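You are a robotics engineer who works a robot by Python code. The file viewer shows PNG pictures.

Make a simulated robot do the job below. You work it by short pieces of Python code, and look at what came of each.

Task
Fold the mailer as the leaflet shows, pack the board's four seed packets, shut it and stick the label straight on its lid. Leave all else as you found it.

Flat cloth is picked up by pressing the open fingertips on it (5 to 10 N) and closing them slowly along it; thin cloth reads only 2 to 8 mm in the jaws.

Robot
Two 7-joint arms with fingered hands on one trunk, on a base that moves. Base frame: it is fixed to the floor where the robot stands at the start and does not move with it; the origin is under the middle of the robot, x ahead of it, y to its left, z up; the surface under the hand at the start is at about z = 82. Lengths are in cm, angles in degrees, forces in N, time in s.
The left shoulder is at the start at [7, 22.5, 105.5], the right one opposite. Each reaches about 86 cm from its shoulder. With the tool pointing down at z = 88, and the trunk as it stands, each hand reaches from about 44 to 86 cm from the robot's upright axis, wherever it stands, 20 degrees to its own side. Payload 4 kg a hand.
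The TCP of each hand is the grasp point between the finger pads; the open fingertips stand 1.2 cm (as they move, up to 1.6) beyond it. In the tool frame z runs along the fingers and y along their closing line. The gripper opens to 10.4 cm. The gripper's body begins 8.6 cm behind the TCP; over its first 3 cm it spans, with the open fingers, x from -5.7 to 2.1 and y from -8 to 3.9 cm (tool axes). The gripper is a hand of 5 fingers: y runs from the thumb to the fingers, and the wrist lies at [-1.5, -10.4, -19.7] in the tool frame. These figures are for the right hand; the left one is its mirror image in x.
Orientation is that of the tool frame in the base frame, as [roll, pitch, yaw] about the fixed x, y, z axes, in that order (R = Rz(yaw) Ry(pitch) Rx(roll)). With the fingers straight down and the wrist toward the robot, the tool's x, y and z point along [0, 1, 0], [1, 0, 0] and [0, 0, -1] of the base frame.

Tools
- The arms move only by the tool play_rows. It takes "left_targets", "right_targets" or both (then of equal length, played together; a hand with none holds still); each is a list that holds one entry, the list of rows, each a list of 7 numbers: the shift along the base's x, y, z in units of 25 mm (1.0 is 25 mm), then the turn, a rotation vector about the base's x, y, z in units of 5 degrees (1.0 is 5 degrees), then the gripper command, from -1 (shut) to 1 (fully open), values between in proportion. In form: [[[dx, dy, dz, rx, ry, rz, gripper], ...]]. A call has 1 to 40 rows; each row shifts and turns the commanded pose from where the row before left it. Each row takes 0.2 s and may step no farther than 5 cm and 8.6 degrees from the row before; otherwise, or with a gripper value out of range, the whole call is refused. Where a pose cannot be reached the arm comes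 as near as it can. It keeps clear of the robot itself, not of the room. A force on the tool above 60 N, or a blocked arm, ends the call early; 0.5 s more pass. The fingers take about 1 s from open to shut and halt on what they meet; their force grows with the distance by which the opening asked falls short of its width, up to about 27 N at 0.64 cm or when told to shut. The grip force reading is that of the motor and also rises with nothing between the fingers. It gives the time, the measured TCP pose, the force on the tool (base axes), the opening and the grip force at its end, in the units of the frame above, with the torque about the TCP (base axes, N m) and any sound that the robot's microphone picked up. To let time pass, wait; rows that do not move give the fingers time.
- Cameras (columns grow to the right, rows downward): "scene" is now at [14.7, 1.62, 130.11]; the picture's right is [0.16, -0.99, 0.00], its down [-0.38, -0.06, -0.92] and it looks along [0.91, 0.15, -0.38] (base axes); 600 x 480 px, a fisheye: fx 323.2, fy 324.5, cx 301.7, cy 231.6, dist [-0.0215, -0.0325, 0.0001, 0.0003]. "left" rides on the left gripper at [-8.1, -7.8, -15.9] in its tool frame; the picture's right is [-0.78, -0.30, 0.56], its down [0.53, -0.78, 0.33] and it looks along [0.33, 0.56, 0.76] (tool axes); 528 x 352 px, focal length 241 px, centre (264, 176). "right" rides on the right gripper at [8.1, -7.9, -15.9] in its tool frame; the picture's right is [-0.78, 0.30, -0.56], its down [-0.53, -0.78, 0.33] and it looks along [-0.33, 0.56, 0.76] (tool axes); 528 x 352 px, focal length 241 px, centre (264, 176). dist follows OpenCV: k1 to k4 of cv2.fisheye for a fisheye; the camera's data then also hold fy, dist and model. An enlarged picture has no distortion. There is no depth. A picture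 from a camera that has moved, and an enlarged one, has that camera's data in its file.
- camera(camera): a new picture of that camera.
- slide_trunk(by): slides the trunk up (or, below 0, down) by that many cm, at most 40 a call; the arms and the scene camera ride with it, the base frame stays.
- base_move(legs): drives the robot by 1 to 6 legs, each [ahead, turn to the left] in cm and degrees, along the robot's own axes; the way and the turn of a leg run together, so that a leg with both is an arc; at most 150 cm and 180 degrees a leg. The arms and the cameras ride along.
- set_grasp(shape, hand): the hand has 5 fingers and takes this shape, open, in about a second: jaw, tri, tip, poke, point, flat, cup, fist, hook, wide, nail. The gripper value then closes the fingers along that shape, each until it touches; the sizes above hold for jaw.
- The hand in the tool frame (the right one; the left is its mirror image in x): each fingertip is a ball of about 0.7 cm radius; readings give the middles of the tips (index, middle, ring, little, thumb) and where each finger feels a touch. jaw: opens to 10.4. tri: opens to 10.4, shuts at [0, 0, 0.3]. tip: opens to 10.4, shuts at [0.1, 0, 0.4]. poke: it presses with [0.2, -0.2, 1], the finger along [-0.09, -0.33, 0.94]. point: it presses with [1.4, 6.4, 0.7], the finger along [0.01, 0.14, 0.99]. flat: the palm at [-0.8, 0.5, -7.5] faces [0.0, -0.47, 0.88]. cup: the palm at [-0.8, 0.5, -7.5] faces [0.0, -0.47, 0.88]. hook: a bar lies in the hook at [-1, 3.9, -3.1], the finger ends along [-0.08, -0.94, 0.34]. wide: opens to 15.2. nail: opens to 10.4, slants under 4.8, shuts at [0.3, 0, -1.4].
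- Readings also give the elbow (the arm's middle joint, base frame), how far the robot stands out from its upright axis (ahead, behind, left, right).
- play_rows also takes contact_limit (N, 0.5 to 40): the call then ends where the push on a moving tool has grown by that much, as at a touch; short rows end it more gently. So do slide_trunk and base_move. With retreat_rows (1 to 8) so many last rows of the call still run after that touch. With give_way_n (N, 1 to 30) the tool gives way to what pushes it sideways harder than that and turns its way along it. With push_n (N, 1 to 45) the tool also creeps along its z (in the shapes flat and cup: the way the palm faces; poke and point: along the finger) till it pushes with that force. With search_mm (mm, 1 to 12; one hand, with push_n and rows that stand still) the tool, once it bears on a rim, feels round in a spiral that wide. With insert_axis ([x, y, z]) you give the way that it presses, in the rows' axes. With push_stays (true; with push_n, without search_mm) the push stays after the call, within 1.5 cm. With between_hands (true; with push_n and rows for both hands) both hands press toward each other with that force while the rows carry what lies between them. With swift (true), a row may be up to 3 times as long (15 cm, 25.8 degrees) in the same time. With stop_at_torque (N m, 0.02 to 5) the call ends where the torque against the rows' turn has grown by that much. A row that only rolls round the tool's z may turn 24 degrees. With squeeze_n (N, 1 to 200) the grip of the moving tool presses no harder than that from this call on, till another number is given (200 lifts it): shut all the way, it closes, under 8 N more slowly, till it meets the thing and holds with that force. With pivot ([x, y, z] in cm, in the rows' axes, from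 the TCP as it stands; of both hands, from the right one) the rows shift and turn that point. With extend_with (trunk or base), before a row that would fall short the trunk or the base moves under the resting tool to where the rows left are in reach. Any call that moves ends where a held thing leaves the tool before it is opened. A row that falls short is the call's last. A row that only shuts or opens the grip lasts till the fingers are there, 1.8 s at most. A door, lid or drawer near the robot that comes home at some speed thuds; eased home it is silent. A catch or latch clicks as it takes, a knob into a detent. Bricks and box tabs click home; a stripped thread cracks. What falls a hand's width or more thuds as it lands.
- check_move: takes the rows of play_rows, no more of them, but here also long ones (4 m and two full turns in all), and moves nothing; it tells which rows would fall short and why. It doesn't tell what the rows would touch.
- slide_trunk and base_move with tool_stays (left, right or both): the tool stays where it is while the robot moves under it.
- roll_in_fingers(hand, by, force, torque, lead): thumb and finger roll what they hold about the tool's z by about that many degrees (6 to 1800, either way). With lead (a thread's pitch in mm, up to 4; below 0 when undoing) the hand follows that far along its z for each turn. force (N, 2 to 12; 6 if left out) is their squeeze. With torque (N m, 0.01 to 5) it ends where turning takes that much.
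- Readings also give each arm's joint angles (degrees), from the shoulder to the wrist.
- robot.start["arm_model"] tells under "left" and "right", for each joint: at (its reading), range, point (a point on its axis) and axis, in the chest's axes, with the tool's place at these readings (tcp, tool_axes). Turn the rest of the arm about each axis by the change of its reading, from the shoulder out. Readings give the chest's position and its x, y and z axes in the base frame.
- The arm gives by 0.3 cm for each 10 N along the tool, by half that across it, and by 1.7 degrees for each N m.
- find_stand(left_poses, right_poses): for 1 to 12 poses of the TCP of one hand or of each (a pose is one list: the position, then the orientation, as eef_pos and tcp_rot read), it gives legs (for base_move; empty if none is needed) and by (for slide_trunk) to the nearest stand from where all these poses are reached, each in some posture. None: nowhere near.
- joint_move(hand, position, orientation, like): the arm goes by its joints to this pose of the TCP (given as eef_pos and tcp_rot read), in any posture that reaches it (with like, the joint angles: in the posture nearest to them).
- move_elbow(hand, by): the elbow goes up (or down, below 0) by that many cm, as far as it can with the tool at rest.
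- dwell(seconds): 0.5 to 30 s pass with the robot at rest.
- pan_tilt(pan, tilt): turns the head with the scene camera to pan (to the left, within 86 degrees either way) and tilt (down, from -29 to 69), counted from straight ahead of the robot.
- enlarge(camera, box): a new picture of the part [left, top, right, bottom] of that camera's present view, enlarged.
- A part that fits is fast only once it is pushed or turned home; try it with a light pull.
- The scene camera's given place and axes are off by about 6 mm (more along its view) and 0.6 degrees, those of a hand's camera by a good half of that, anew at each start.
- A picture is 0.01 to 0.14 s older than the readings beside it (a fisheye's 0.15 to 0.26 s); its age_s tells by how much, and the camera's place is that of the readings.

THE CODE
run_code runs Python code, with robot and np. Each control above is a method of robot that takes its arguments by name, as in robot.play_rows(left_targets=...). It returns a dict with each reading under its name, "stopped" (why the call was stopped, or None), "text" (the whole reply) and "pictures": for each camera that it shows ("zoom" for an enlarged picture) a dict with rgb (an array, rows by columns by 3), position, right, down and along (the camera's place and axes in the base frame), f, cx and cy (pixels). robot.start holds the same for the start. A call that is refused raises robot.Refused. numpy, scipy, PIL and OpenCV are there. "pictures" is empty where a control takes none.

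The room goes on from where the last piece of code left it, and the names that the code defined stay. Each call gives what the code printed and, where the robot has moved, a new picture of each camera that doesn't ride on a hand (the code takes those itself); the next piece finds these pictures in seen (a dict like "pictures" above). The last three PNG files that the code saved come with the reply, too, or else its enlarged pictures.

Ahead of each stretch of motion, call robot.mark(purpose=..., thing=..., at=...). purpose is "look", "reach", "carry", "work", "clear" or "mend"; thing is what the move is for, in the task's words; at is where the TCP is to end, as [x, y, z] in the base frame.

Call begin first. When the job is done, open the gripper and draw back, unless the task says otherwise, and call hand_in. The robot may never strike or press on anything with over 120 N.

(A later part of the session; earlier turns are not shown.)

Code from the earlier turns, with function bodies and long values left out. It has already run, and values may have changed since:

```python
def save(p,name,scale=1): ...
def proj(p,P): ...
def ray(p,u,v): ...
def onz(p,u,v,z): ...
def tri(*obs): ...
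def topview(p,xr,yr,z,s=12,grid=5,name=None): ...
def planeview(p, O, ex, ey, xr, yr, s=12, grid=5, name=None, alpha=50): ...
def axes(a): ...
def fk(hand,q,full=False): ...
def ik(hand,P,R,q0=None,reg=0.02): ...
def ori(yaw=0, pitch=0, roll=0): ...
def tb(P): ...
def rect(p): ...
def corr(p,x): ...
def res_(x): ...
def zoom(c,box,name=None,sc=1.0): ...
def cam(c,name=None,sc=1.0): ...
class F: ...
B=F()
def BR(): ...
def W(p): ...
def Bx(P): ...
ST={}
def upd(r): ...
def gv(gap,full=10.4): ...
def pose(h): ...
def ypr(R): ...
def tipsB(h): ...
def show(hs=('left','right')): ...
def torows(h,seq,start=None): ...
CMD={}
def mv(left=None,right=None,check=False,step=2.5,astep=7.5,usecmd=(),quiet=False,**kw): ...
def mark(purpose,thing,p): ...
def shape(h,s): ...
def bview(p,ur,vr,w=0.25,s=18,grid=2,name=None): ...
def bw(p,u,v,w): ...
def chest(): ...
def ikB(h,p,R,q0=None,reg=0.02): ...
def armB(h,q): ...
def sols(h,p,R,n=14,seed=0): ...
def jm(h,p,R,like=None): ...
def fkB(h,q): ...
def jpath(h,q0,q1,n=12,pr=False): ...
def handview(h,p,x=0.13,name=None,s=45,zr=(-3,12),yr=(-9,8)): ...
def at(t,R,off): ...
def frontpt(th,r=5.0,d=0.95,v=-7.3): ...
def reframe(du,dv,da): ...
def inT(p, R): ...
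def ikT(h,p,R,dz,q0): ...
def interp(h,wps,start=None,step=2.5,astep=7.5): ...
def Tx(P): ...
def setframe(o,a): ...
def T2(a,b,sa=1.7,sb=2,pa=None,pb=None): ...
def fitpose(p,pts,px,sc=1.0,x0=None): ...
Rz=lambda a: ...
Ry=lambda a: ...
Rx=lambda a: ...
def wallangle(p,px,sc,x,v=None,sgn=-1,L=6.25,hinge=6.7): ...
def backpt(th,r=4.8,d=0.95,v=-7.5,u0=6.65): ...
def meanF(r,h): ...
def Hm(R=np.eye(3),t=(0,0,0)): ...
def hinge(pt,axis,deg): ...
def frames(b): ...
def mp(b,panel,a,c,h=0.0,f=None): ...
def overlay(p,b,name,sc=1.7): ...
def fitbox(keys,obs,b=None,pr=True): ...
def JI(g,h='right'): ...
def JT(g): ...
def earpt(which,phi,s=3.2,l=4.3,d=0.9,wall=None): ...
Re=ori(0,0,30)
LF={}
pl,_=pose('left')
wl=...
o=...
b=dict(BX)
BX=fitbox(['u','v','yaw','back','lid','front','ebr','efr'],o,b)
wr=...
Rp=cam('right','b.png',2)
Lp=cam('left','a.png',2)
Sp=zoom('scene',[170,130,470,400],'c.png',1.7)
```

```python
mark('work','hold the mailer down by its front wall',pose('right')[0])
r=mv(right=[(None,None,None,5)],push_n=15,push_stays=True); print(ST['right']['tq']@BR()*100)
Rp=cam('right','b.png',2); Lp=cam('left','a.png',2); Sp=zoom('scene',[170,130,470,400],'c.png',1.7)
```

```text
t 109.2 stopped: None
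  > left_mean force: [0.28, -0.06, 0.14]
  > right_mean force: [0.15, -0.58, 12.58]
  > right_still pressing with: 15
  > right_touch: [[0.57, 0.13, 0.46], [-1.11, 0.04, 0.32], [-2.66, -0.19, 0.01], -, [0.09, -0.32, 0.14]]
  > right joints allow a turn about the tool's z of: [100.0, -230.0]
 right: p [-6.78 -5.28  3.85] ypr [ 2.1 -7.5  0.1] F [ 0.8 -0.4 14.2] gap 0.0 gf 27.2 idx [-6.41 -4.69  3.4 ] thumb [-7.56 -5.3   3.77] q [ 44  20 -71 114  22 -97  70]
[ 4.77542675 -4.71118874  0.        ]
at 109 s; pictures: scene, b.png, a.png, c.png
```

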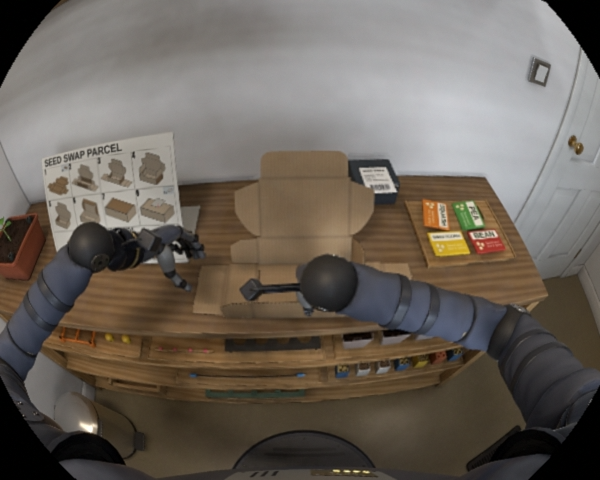

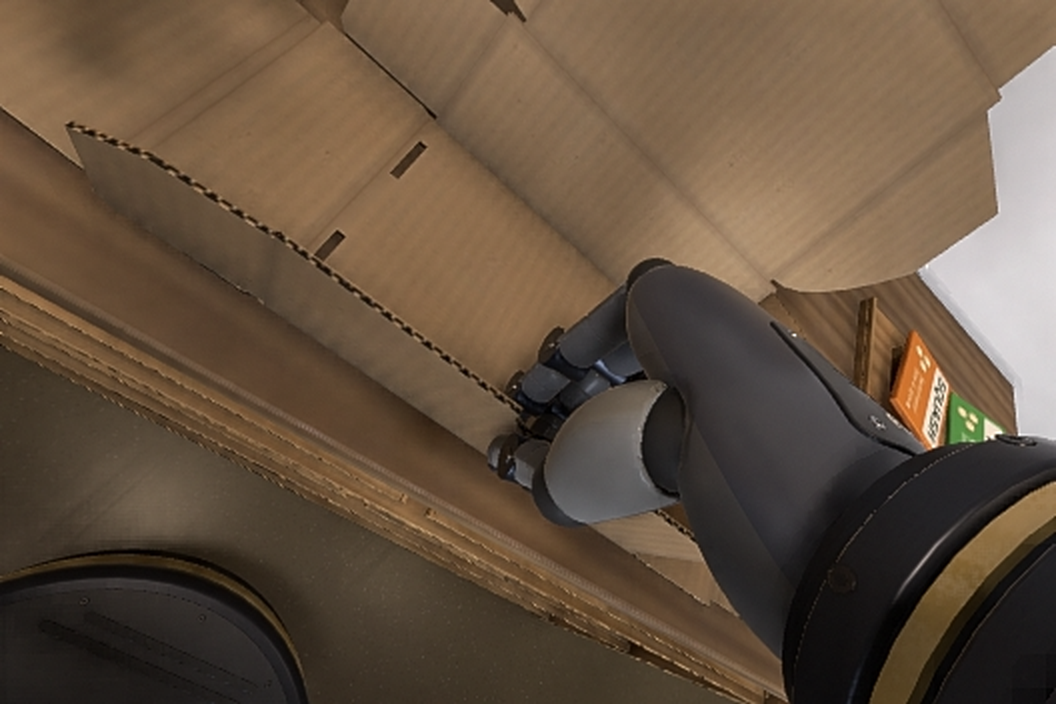

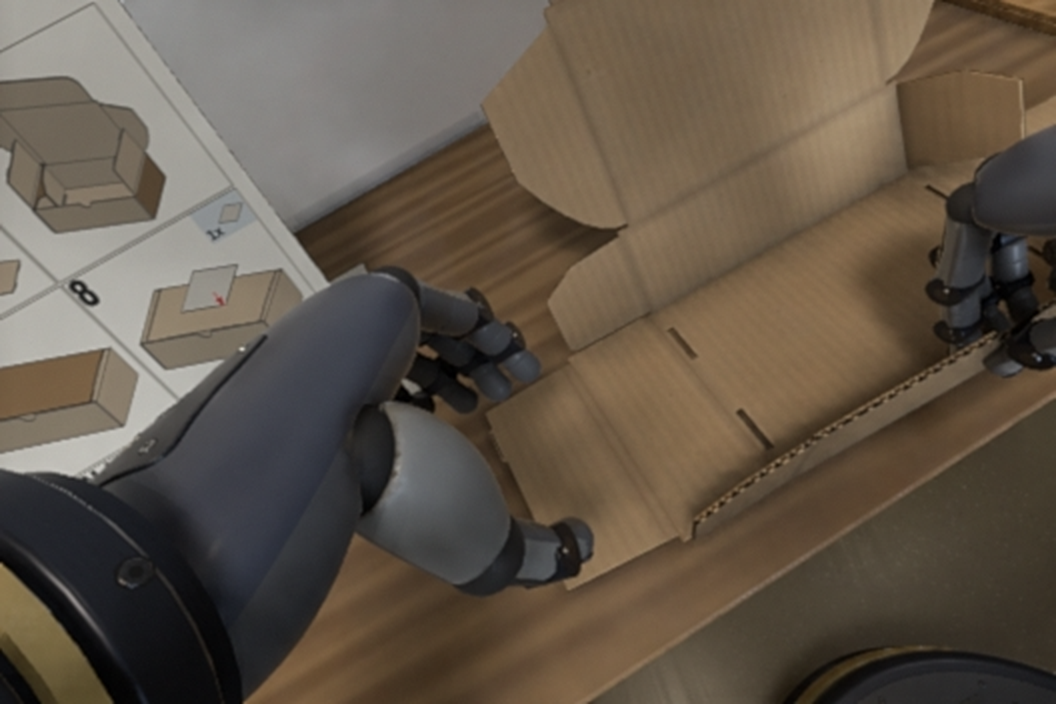

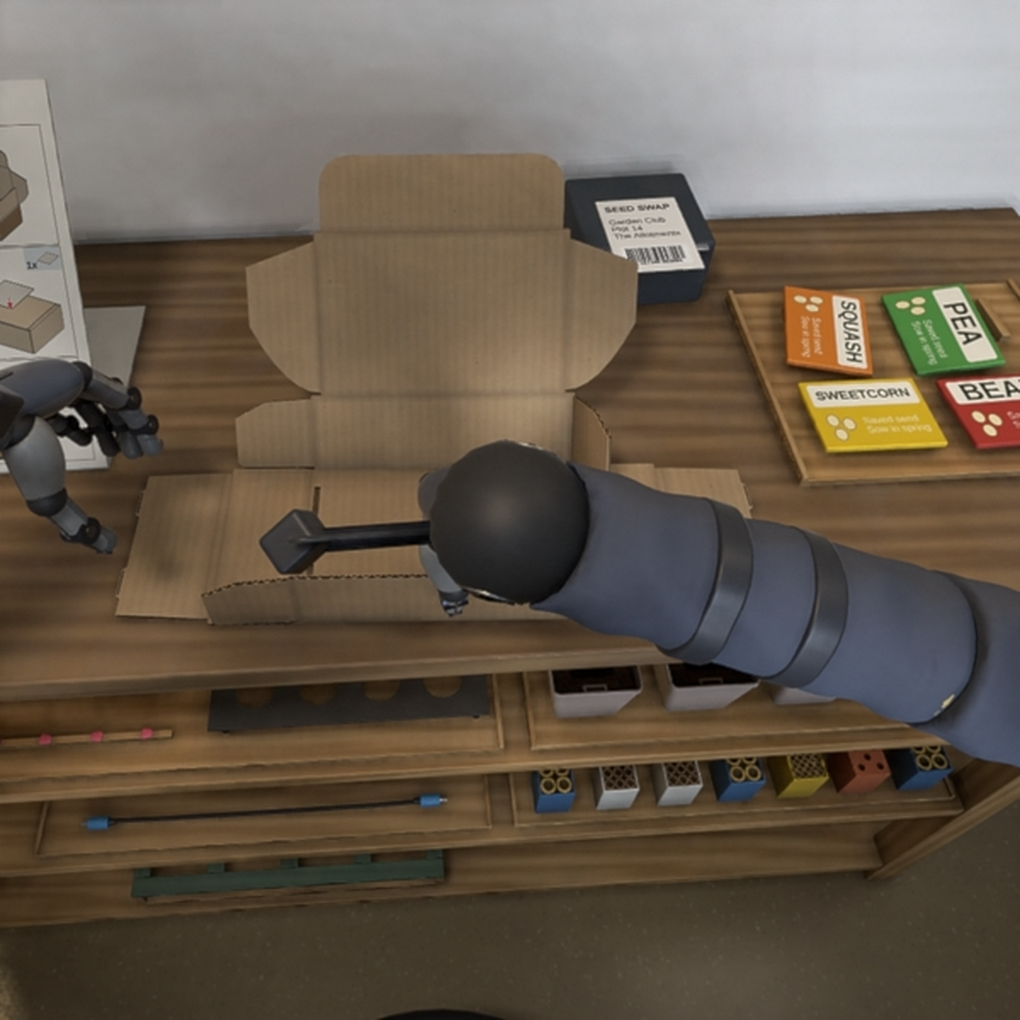

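```python
o=[(Sp,1.7,'il',(6.05,23.85,.14),(147,477)),(Sp,1.7,'il',(-6.05,23.85,.14),(116,614)),(Sp,1.7,'ir',(6.05,-23.85,.14),(737,469)),(Sp,1.7,'floor',(3.52,10.2,.14),(317,500)),
 (Lp,2,'floor',(3.52,10.2,.14),(683,343)),(Lp,2,'floor',(-3.52,10.2,.14),(755,429)),(Rp,2,'floor',(3.52,10.2,.14),(408,161)),(Rp,2,'floor',(-3.52,10.2,.14),(330,246)),
 (Sp,1.7,'lid',(25.65,9.6),(313,233)),(Sp,1.7,'lid',(25.65,-9.6),(570,229)),(Sp,1.7,'dl',(23.35,15),(246,266)),(Sp,1.7,'dr',(23.35,-15),(638,262)),(Lp,2,'dl',(23.35,15),(482,105)),(Rp,2,'dr',(18.8,-15),(997,214)),
 (Sp,1.7,'efl',(-11.3,16.6),(202,596)),(Lp,2,'efl',(-11.3,16.6),(695,525)),(Rp,2,'efl',(-11.3,16.6),(67,125)),(Lp,2,'ebl',(11.3,16.6),(548,300)),(Lp,2,'ebr',(11.3,-16.6),(1021,80))]
b=dict(BX); b.update(v=-5,front=90)
BX=fitbox(['u','v','yaw','back','front','ebr'],o,b)
reframe(BX['u'],BX['v'],BX['yaw']); BX.update(u=0,v=0,yaw=0); print(B.o,B.a)
Rl_=ori(0,0,-30)
wl=[([4,22.5,7],ori(-3,0,-27),gv(6),4),(at(earpt('ebl',0,s=3.4)+[1.6,2.6,0.5],Rl_,JI(6,'left')),Rl_,gv(6),3),(at(earpt('ebl',0,s=3.4)+[1.6,0.2,0.3],Rl_,JI(6,'left')),Rl_,gv(6),2)]
print([np.round(w[0],1) for w in wl], 'leaflet corner',np.round(Bx(LF['BR']),1))
mv(left=wl,check=True)
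```

```text
{'u': -0.23, 'v': -5.23, 'yaw': -1.91, 'back': 59.4, 'front': 85.1, 'ebr': 73.3} res cm [0.18 0.06 0.17 0.1  0.19 0.1  0.41 0.29 0.17 0.2  0.14 0.15 0.23 7.26
 0.03 0.33 0.32 0.21 0.01]
[55.55988974 22.33092223 82.        ] -20.732268916850504
[array([ 4. , 22.5,  7. ]), array([ 7.1, 18. ,  3.1]), array([ 7.1, 15.6,  2.9])] leaflet corner [ 7.7 27.8 -0.6]
9 rows: every row is in reach
left fingertips at the last pose, as now bent (base frame): [[70.9, 32.4, 84.7], [71.4, 33.8, 83.8], [72.1, 35.3, 83.4], [72.8, 37.0, 83.7], [64.2, 35.6, 84.4]]
at 109 s; pictures: scene
```

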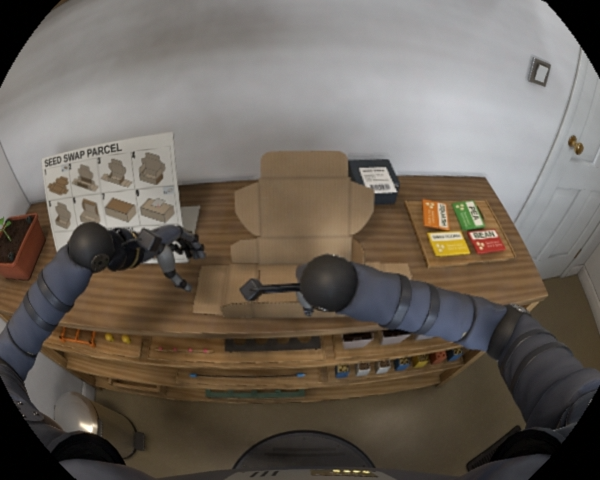

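```python
pr,Rr=pose('right')
wl=[([3,19.5,8],ori(-3,0,-27),gv(6),4),([7.1,17.3,4.5],Rl_,gv(6),3),(at(earpt('ebl',0,s=3.4)+[1.4,0.0,0.3],Rl_,JI(6,'left')),Rl_,gv(6),2)]
wr=[(pr+[0,0,0.45],Rx(25)@Rr,None,6)]
mv(left=wl,right=wr,check=True)
mark('reach','mailer left back ear',wl[-1][0])
r=mv(left=wl,right=wr)
mark('work','hold the mailer down by its front wall',pose('right')[0])
r=mv(right=[(None,None,None,4)],push_n=16,push_stays=True,insert_axis=[0,0,-1]); print(ST['right']['tq']@BR()*100)
Rp=cam('right','b.png',2); Lp=cam('left','a.png',2); Sp=zoom('scene',[170,130,470,400]); overlay(Sp,BX,'c.png')
```

```text
9 rows: every row is in reach
left fingertips at the last pose, as now bent (base frame): [[70.7, 32.3, 84.7], [71.2, 33.7, 83.8], [71.8, 35.1, 83.4], [72.6, 36.9, 83.7], [63.9, 35.4, 84.5]]
right fingertips at the last pose, as now bent (base frame): [[49.7, 24.8, 85.3], [49.2, 23.2, 84.8], [48.7, 21.9, 84.4], [48.1, 20.0, 84.8], [48.4, 24.6, 85.4]]
t 111.4 stopped: None
  > right_touch: [[0.57, 0.05, 0.53], [-0.95, 0.05, 0.29], [-2.71, -0.07, 0.12], -, [-0.01, -0.18, 0.17]]
  > left joints allow a turn about the tool's z of: [180.0, -150.0]
  > right joints allow a turn about the tool's z of: [110.0, -50.0]
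 left: p [ 6.88 15.37  2.82] ypr [  0.1   0.2 -29.7] F [ 0.2  0.2 -1. ] gap 5.99 gf 0.1 idx [10.58 14.59  2.81] thumb [ 3.23 15.19  2.52] q [ 23  37 -32 100  43 -53  44]
 right: p [-6.62 -0.52  3.83] ypr [ 4.2 -6.3 24.5] F [0.6 0.2 5.4] gap 0.0 gf 26.2 idx [-6.27  0.22  3.66] thumb [-7.35 -0.44  3.77] q [ 33  33 -61 119  28 -69  71]
t 112.4 stopped: None
  > left_mean force: [-0.44, -0.11, 0.08]
  > right_mean force: [0.34, -0.97, 12.19]
  > right_still pressing with: 16
  > right_touch: [[0.56, 0.05, 0.51], [-0.94, 0.04, 0.26], [-2.78, -0.27, 0.18], -, [0.02, -0.13, 0.07]]
  > right joints allow a turn about the tool's z of: [110.0, -50.0]
 right: p [-6.65 -0.43  3.83] ypr [ 4.6 -5.8 24.8] F [ 0.5 -2.5 14.5] gap 0.0 gf 26.8 idx [-6.3   0.31  3.67] thumb [-7.38 -0.36  3.76] q [ 33  33 -60 119  28 -68  70]
[-17.18840813  -5.43678451   3.        ]
at 112 s; pictures: scene, b.png, a.png, c.png
```

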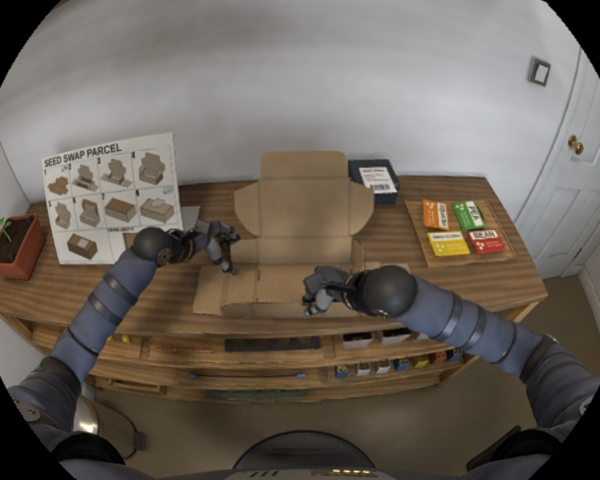

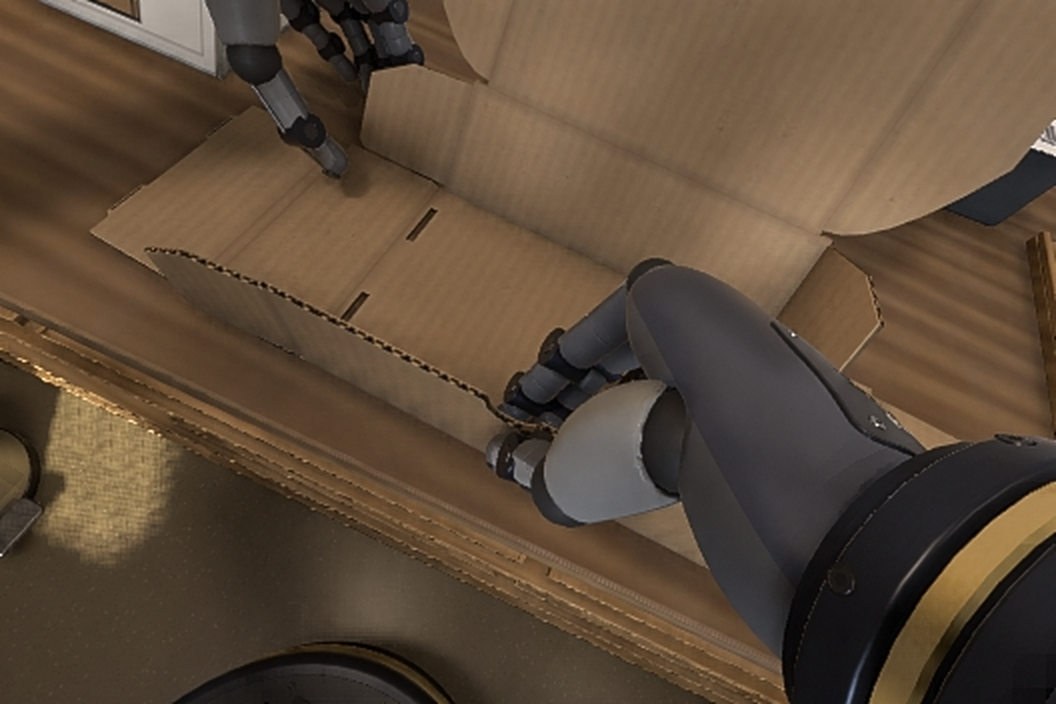

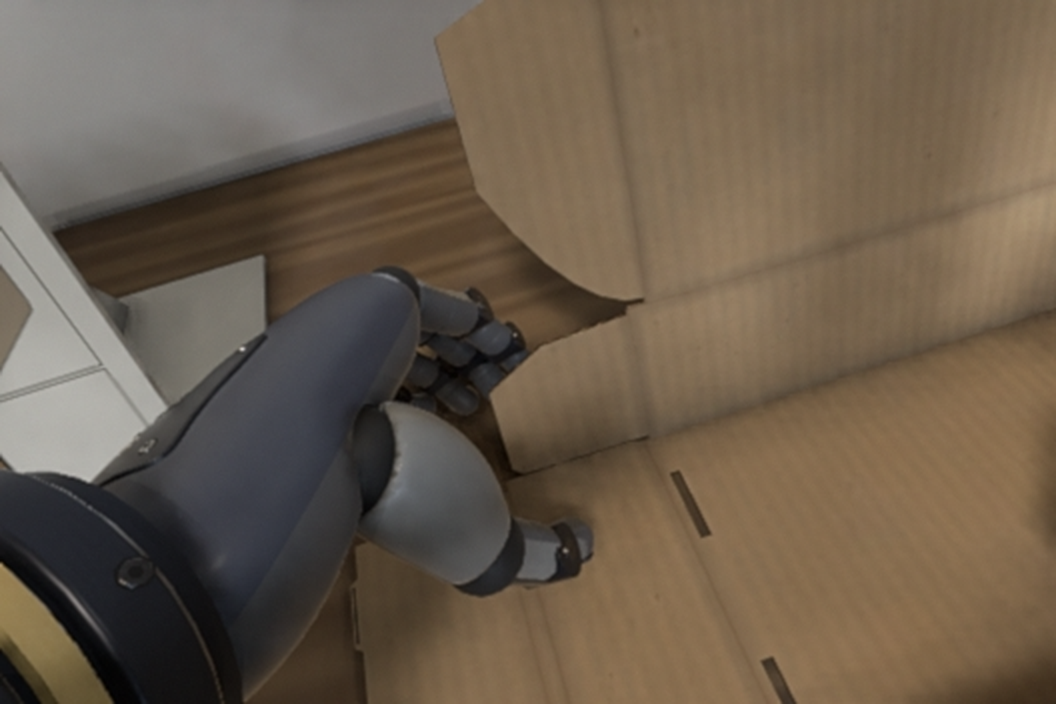

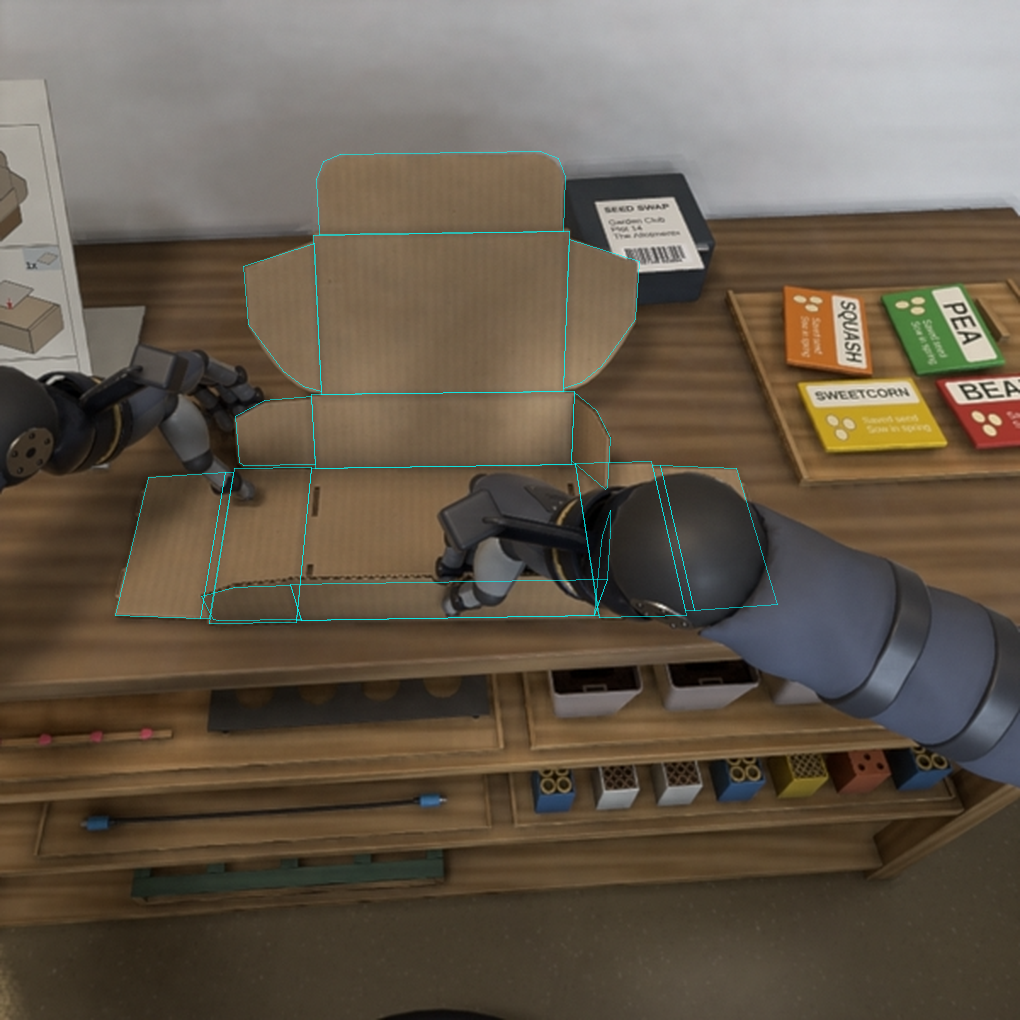

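```python
wl=[]
for phi,wl_ in ((0,64),(12,73),(32,80),(54,82),(76,80),(97,76),(115,73),(129,70),(138,68)):
    wl.append((at(earpt('ebl',phi,s=2.7,l=4.3,d=0.85,wall=wl_),Rl_,JI(6,'left')),Rl_,None,1))
wl.append((None,None,None,2))
mark('work','fold in the mailer left back ear',wl[-2][0])
r=mv(left=wl); show(('right',))
Rp=cam('right','b.png',2); Lp=cam('left','a.png',2); Sp=zoom('scene',[170,130,470,400]); overlay(Sp,BX,'c.png')
```

```text
t 115.6 stopped: None
  > left_mean force: [-0.29, 0.51, 0.36]
  > left_touch: [[-1.13, 3.93, 1.2], -, -, -, -]
  > right_mean force: [-0.82, -1.22, 14.84]
  > right_still pressing with: 16
  > right_touch: [[0.75, 0.08, 0.4], [-1.04, -0.03, 0.39], [-2.77, -0.15, 0.13], -, [0.09, -0.28, 0.17]]
  > left joints allow a turn about the tool's z of: [210.0, -70.0]
 left: p [1.   8.41 4.02] ypr [  0.4  -0.3 -30.1] F [-1.3  0.3 -0.8] gap 6.07 gf 0.1 idx [4.7  7.63 3.99] thumb [-2.88  8.26  3.7 ] q [ 18  32 -35 113  29 -61  56]
t 115.6 stopped: None
  > left_mean force: [-0.29, 0.51, 0.36]
  > left_touch: [[-1.13, 3.93, 1.2], -, -, -, -]
  > right_mean force: [-0.82, -1.22, 14.84]
  > right_still pressing with: 16
  > right_touch: [[0.75, 0.08, 0.4], [-1.04, -0.03, 0.39], [-2.77, -0.15, 0.13], -, [0.09, -0.28, 0.17]]
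  > left joints allow a turn about the tool's z of: [210.0, -70.0]
 right: p [-6.62 -0.48  3.79] ypr [ 4.3 -5.9 25. ] F [-0.5 -3.4 15. ] gap 0.0 gf 27.1 idx [-6.26  0.37  3.65] thumb [-7.35 -0.4   3.72] q [ 33  33 -60 119  28 -68  71]
at 116 s; pictures: scene, b.png, a.png, c.png
```

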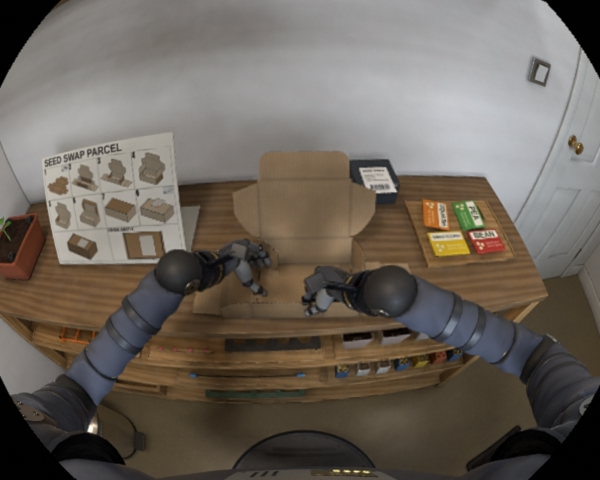

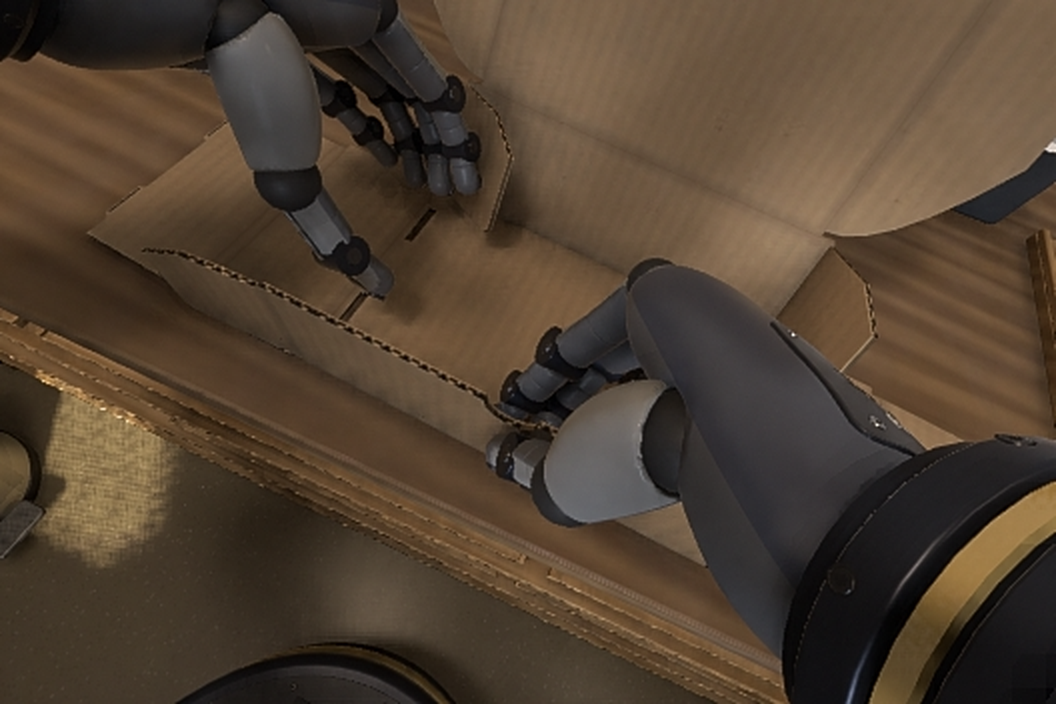

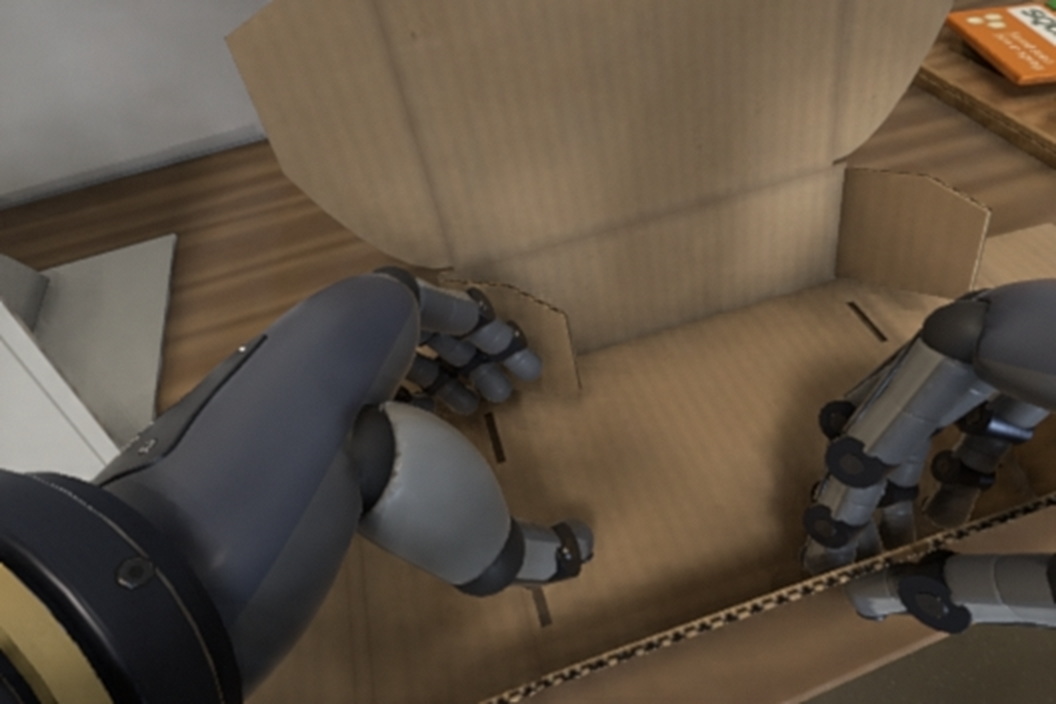

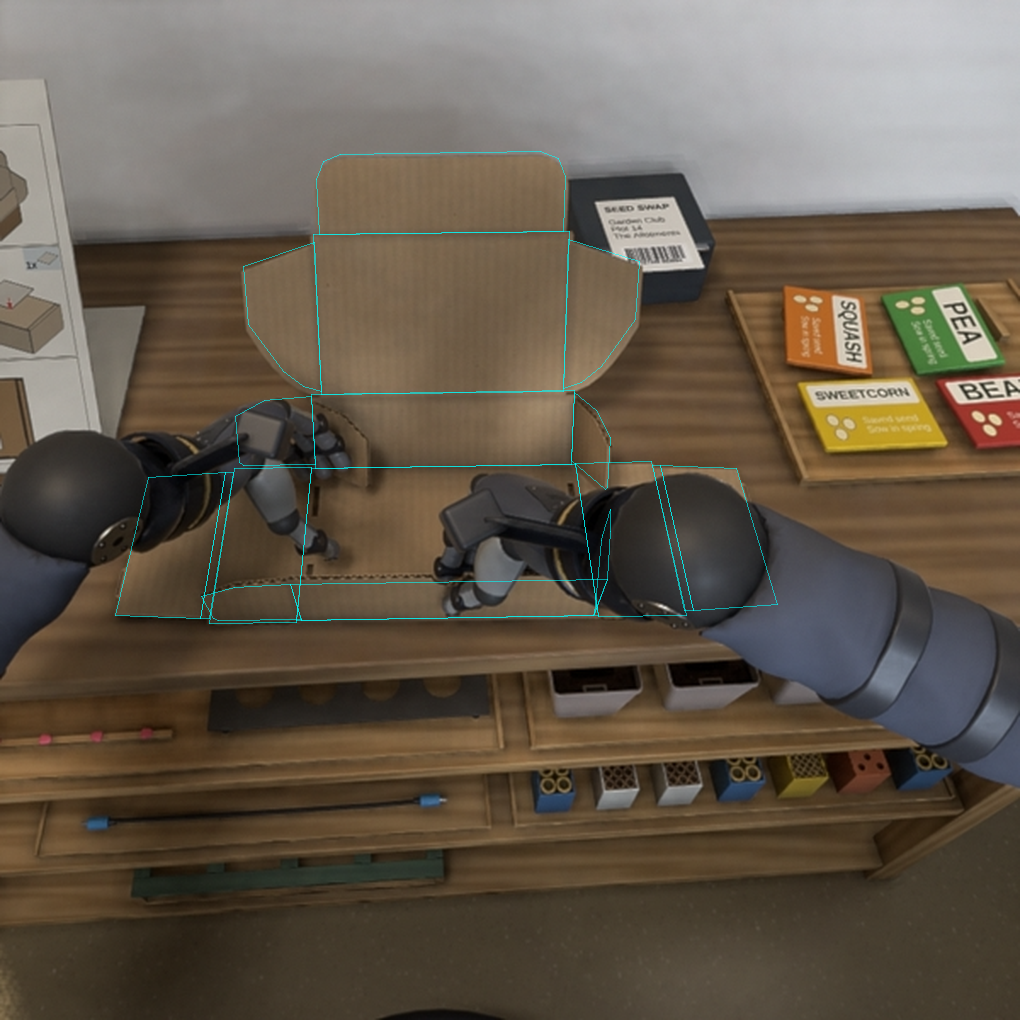

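```python
JL=lambda g: JI(g,'left')
wl=[(at([2.3,8.6,4.0],Rl_,JL(4.5)),Rl_,gv(4.5),1),(at([0.2,11,3.8],Rl_,JL(3)),Rl_,gv(3),2),(at([-0.4,15,3.4],Rl_,JL(3)),Rl_,None,1),(at([-1.2,18.4,3.2],Rl_,JL(3)),Rl_,None,1),(at([-8.6,19,3.0],Rl_,JT(3)),Rl_,None,2),(at([-9.0,15,2.9],Rl_,JT(3)),Rl_,None,2)]
mark('reach','mailer left front ear',wl[-1][0])
r=mv(left=wl)
Rp=cam('right','a.png',2)
wl=[]
for phi,g in ((0,3),(18,3),(38,3),(58,3),(78,2.7),(98,2.3),(116,2),(130,2),(141,2)):
    wl.append((at(earpt('efl',phi,s=2.9,l=4.3,d=0.9,wall=86),Rl_,JT(g)),Rl_,gv(g),1))
wl.append((None,None,None,2))
mark('work','fold in the mailer left front ear',wl[-2][0])
r=mv(left=wl); show(('right',))
Rp=cam('right','b.png',2); Sp=zoom('scene',[170,130,470,400]); overlay(Sp,BX,'c.png')
```

```text
t 117.9 stopped: None
  > right_still pressing with: 16
  > right_touch: [[0.63, 0.08, 0.41], [-0.96, -0.03, 0.39], [-2.67, -0.2, 0.1], -, [0.11, -0.32, 0.24]]
  > left joints allow a turn about the tool's z of: [30.0, -70.0]
 left: p [-6.93 15.17  3.04] ypr [ -0.1  -0.1 -30. ] F [0.6 0.1 0.6] gap 2.92 gf 0.0 idx [-4.79 14.43  2.95] thumb [-9.24 15.    2.76] q [  0  47 -26 126  32 -52  57]
t 120.5 stopped: None
  > left_mean force: [1.36, 0.24, -0.03]
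  > left_touch: [-, [0.66, 3.5, -0.32], -, -, [-0.48, -3.08, -1.52]]
  > right_mean force: [-1.6, -1.12, 16.03]
  > right_still pressing with: 16
  > right_touch: [[0.61, 0.07, 0.38], [-0.97, 0.02, 0.4], [-2.68, -0.16, 0.14], -, [0.06, -0.29, 0.17]]
  > left joints allow a turn about the tool's z of: [40.0, -70.0]
 left: p [-1.74  7.9   3.57] ypr [ -0.3  -0.2 -30.2] F [ 0.2  0.2 -0.3] gap 1.94 gf 1.3 idx [-0.23  7.18  3.58] thumb [-3.18  7.69  3.42] q [ 14  32 -34 117  26 -62  57]
t 120.5 stopped: None
  > left_mean force: [1.36, 0.24, -0.03]
  > left_touch: [-, [0.66, 3.5, -0.32], -, -, [-0.48, -3.08, -1.52]]
  > right_mean force: [-1.6, -1.12, 16.03]
  > right_still pressing with: 16
  > right_touch: [[0.61, 0.07, 0.38], [-0.97, 0.02, 0.4], [-2.68, -0.16, 0.14], -, [0.06, -0.29, 0.17]]
  > left joints allow a turn about the tool's z of: [40.0, -70.0]
 right: p [-6.75 -0.51  3.64] ypr [ 4.5 -5.8 25.1] F [-0.9 -1.2 15. ] gap 0.0 gf 26.9 idx [-6.33  0.26  3.43] thumb [-7.48 -0.44  3.57] q [ 33  34 -60 119  28 -68  71]
at 121 s; pictures: scene, a.png, b.png, c.png
```

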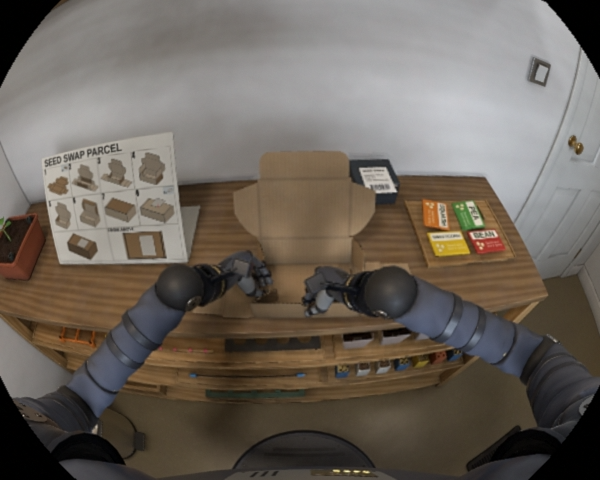

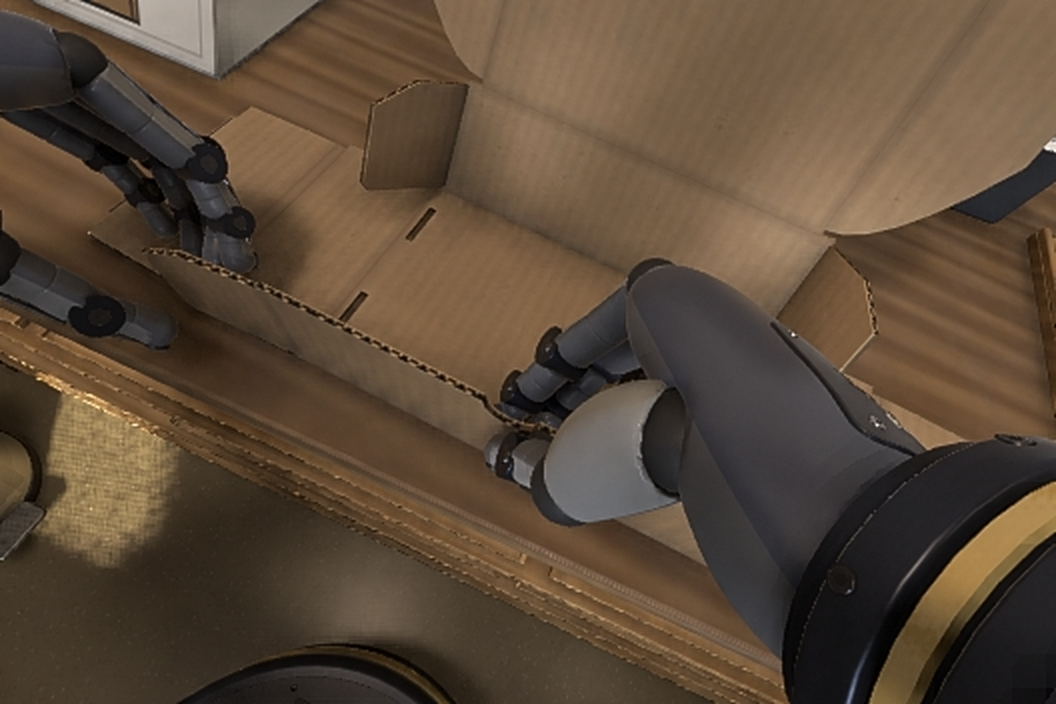

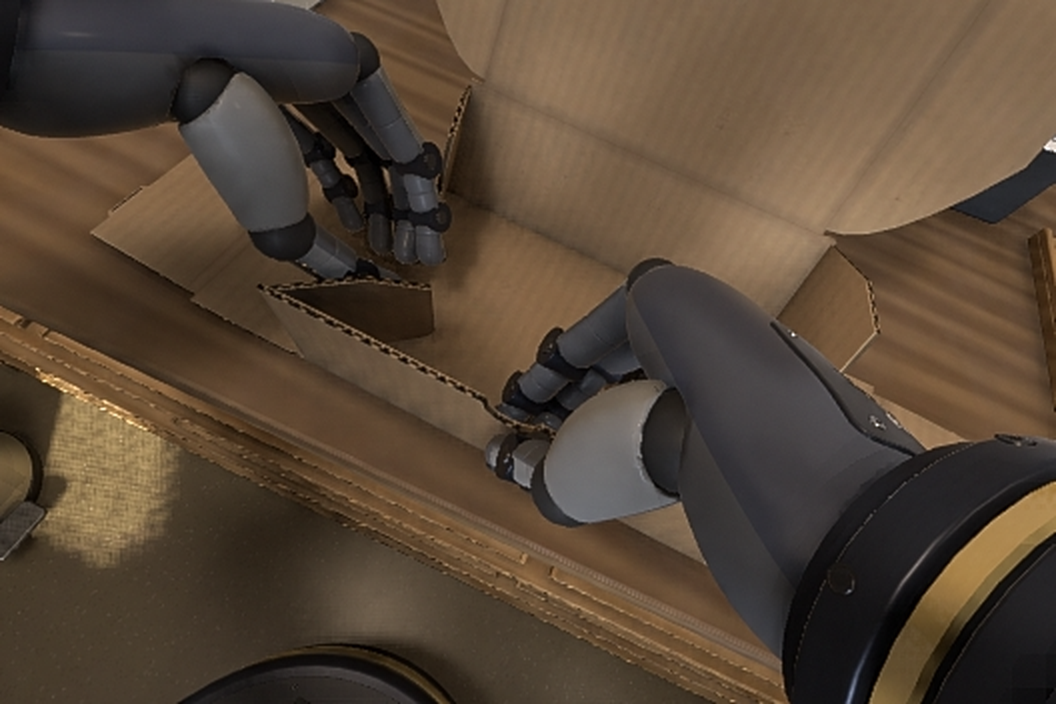

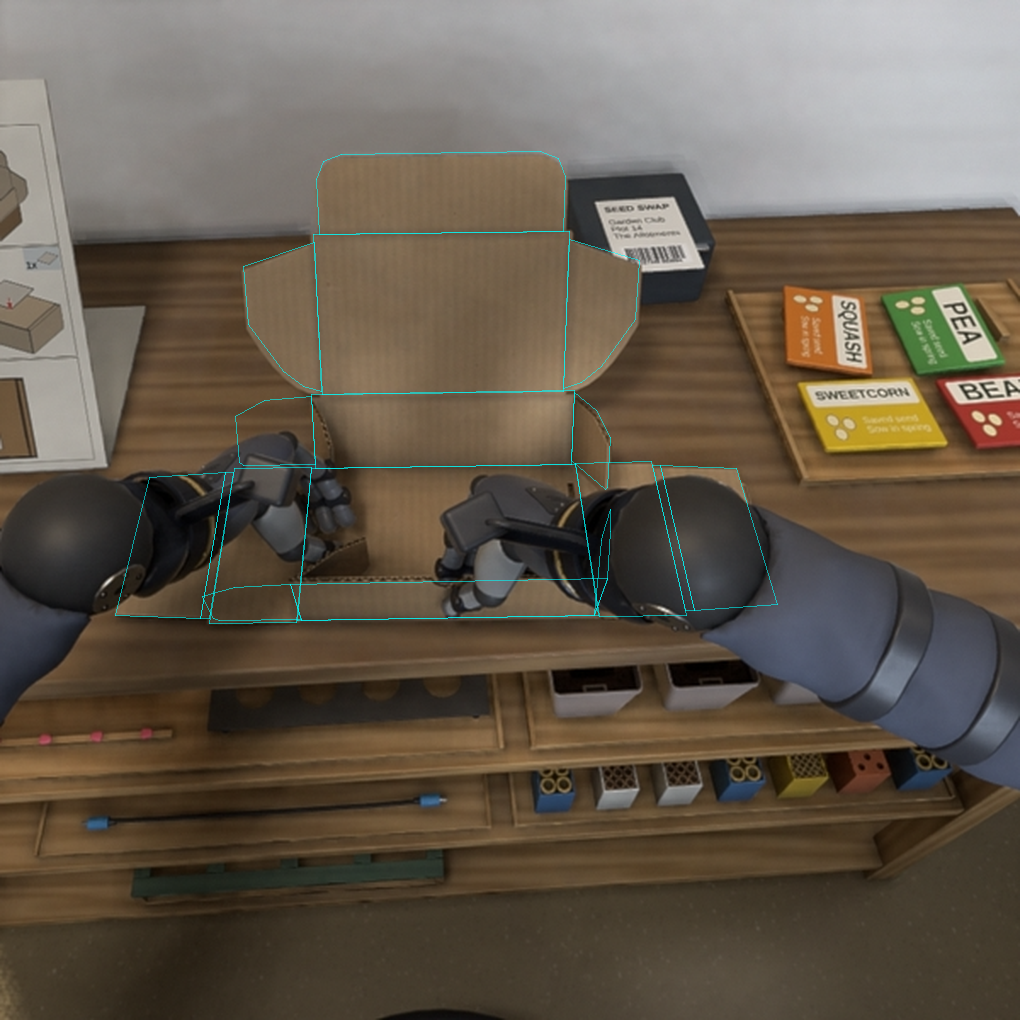

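```python
wl=[(at([-2.5,10.5,3.5],Rl_,JT(2)),Rl_,gv(1.5),1),(at([-2.3,15,3.8],Rl_,JT(1.5)),Rl_,None,2),([-2,20,6],ori(-25,3,-22),gv(3),3),([-3.5,26,7],ori(-62,10,-8),gv(6),5)]
mark('clear','mailer left ears',wl[-1][0])
r=mv(left=wl)
mark('reach','mailer left side wall',[-3.8,24,2])
shape('left','nail')
THL=np.array([-0.13,-2.87,-1.45]); Rs=ori(-90,15)
wl=[(at([-3.8,27.5,2.2],ori(-85,15),THL),ori(-85,15),gv(4.5),4),(at([-3.8,26.3,1.35],Rs,THL),Rs,gv(4.5),2),(None,None,None,1)]
r=mv(left=wl); print(ST['left']['tips'])
Rp=cam('right','b.png',2); Lp=cam('left','a.png',2); Sp=zoom('scene',[170,130,470,400]); overlay(Sp,BX,'c.png')
```

```text
t 123.3 stopped: None
  > right_still pressing with: 16
  > right_touch: [[0.63, 0.12, 0.4], [-1.0, -0.03, 0.46], [-2.76, -0.22, 0.13], -, [-0.01, -0.33, 0.26]]
  > left joints allow a turn about the tool's z of: [150.0, -180.0]
 left: p [-3.62 25.85  6.83] ypr [-62.2  10.6  -7.8] F [0. 0. 0.] gap 5.89 gf 0.1 idx [-2.43 22.28  7.24] thumb [-5.38 29.01  5.93] q [ 19  63 -28 104 101 -56 -44]
t 126.1 stopped: None
  > right_still pressing with: 16
  > right_touch: [[0.62, 0.1, 0.35], [-1.1, -0.04, 0.37], [-2.67, -0.21, 0.16], -, [-0.04, -0.32, 0.23]]
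  > left joints allow a turn about the tool's z of: [120.0, -160.0]
 left: p [-3.74 23.25  0.62] ypr [-90.2  15.    0. ] F [ 0.4  0.3 -0.6] gap 4.49 gf 0.1 idx [-3.84 20.72  2.79] thumb [-3.81 26.54  1.31] q [ 24  50 -33  88 105 -72 -80]
[[-0.09  3.   -1.44]
 [ 0.93 -0.39 -4.67]
 [ 2.47 -0.69 -5.48]
 [ 3.58 -0.81 -6.18]
 [-0.08 -3.   -1.52]]
at 126 s; pictures: scene, b.png, a.png, c.png
```

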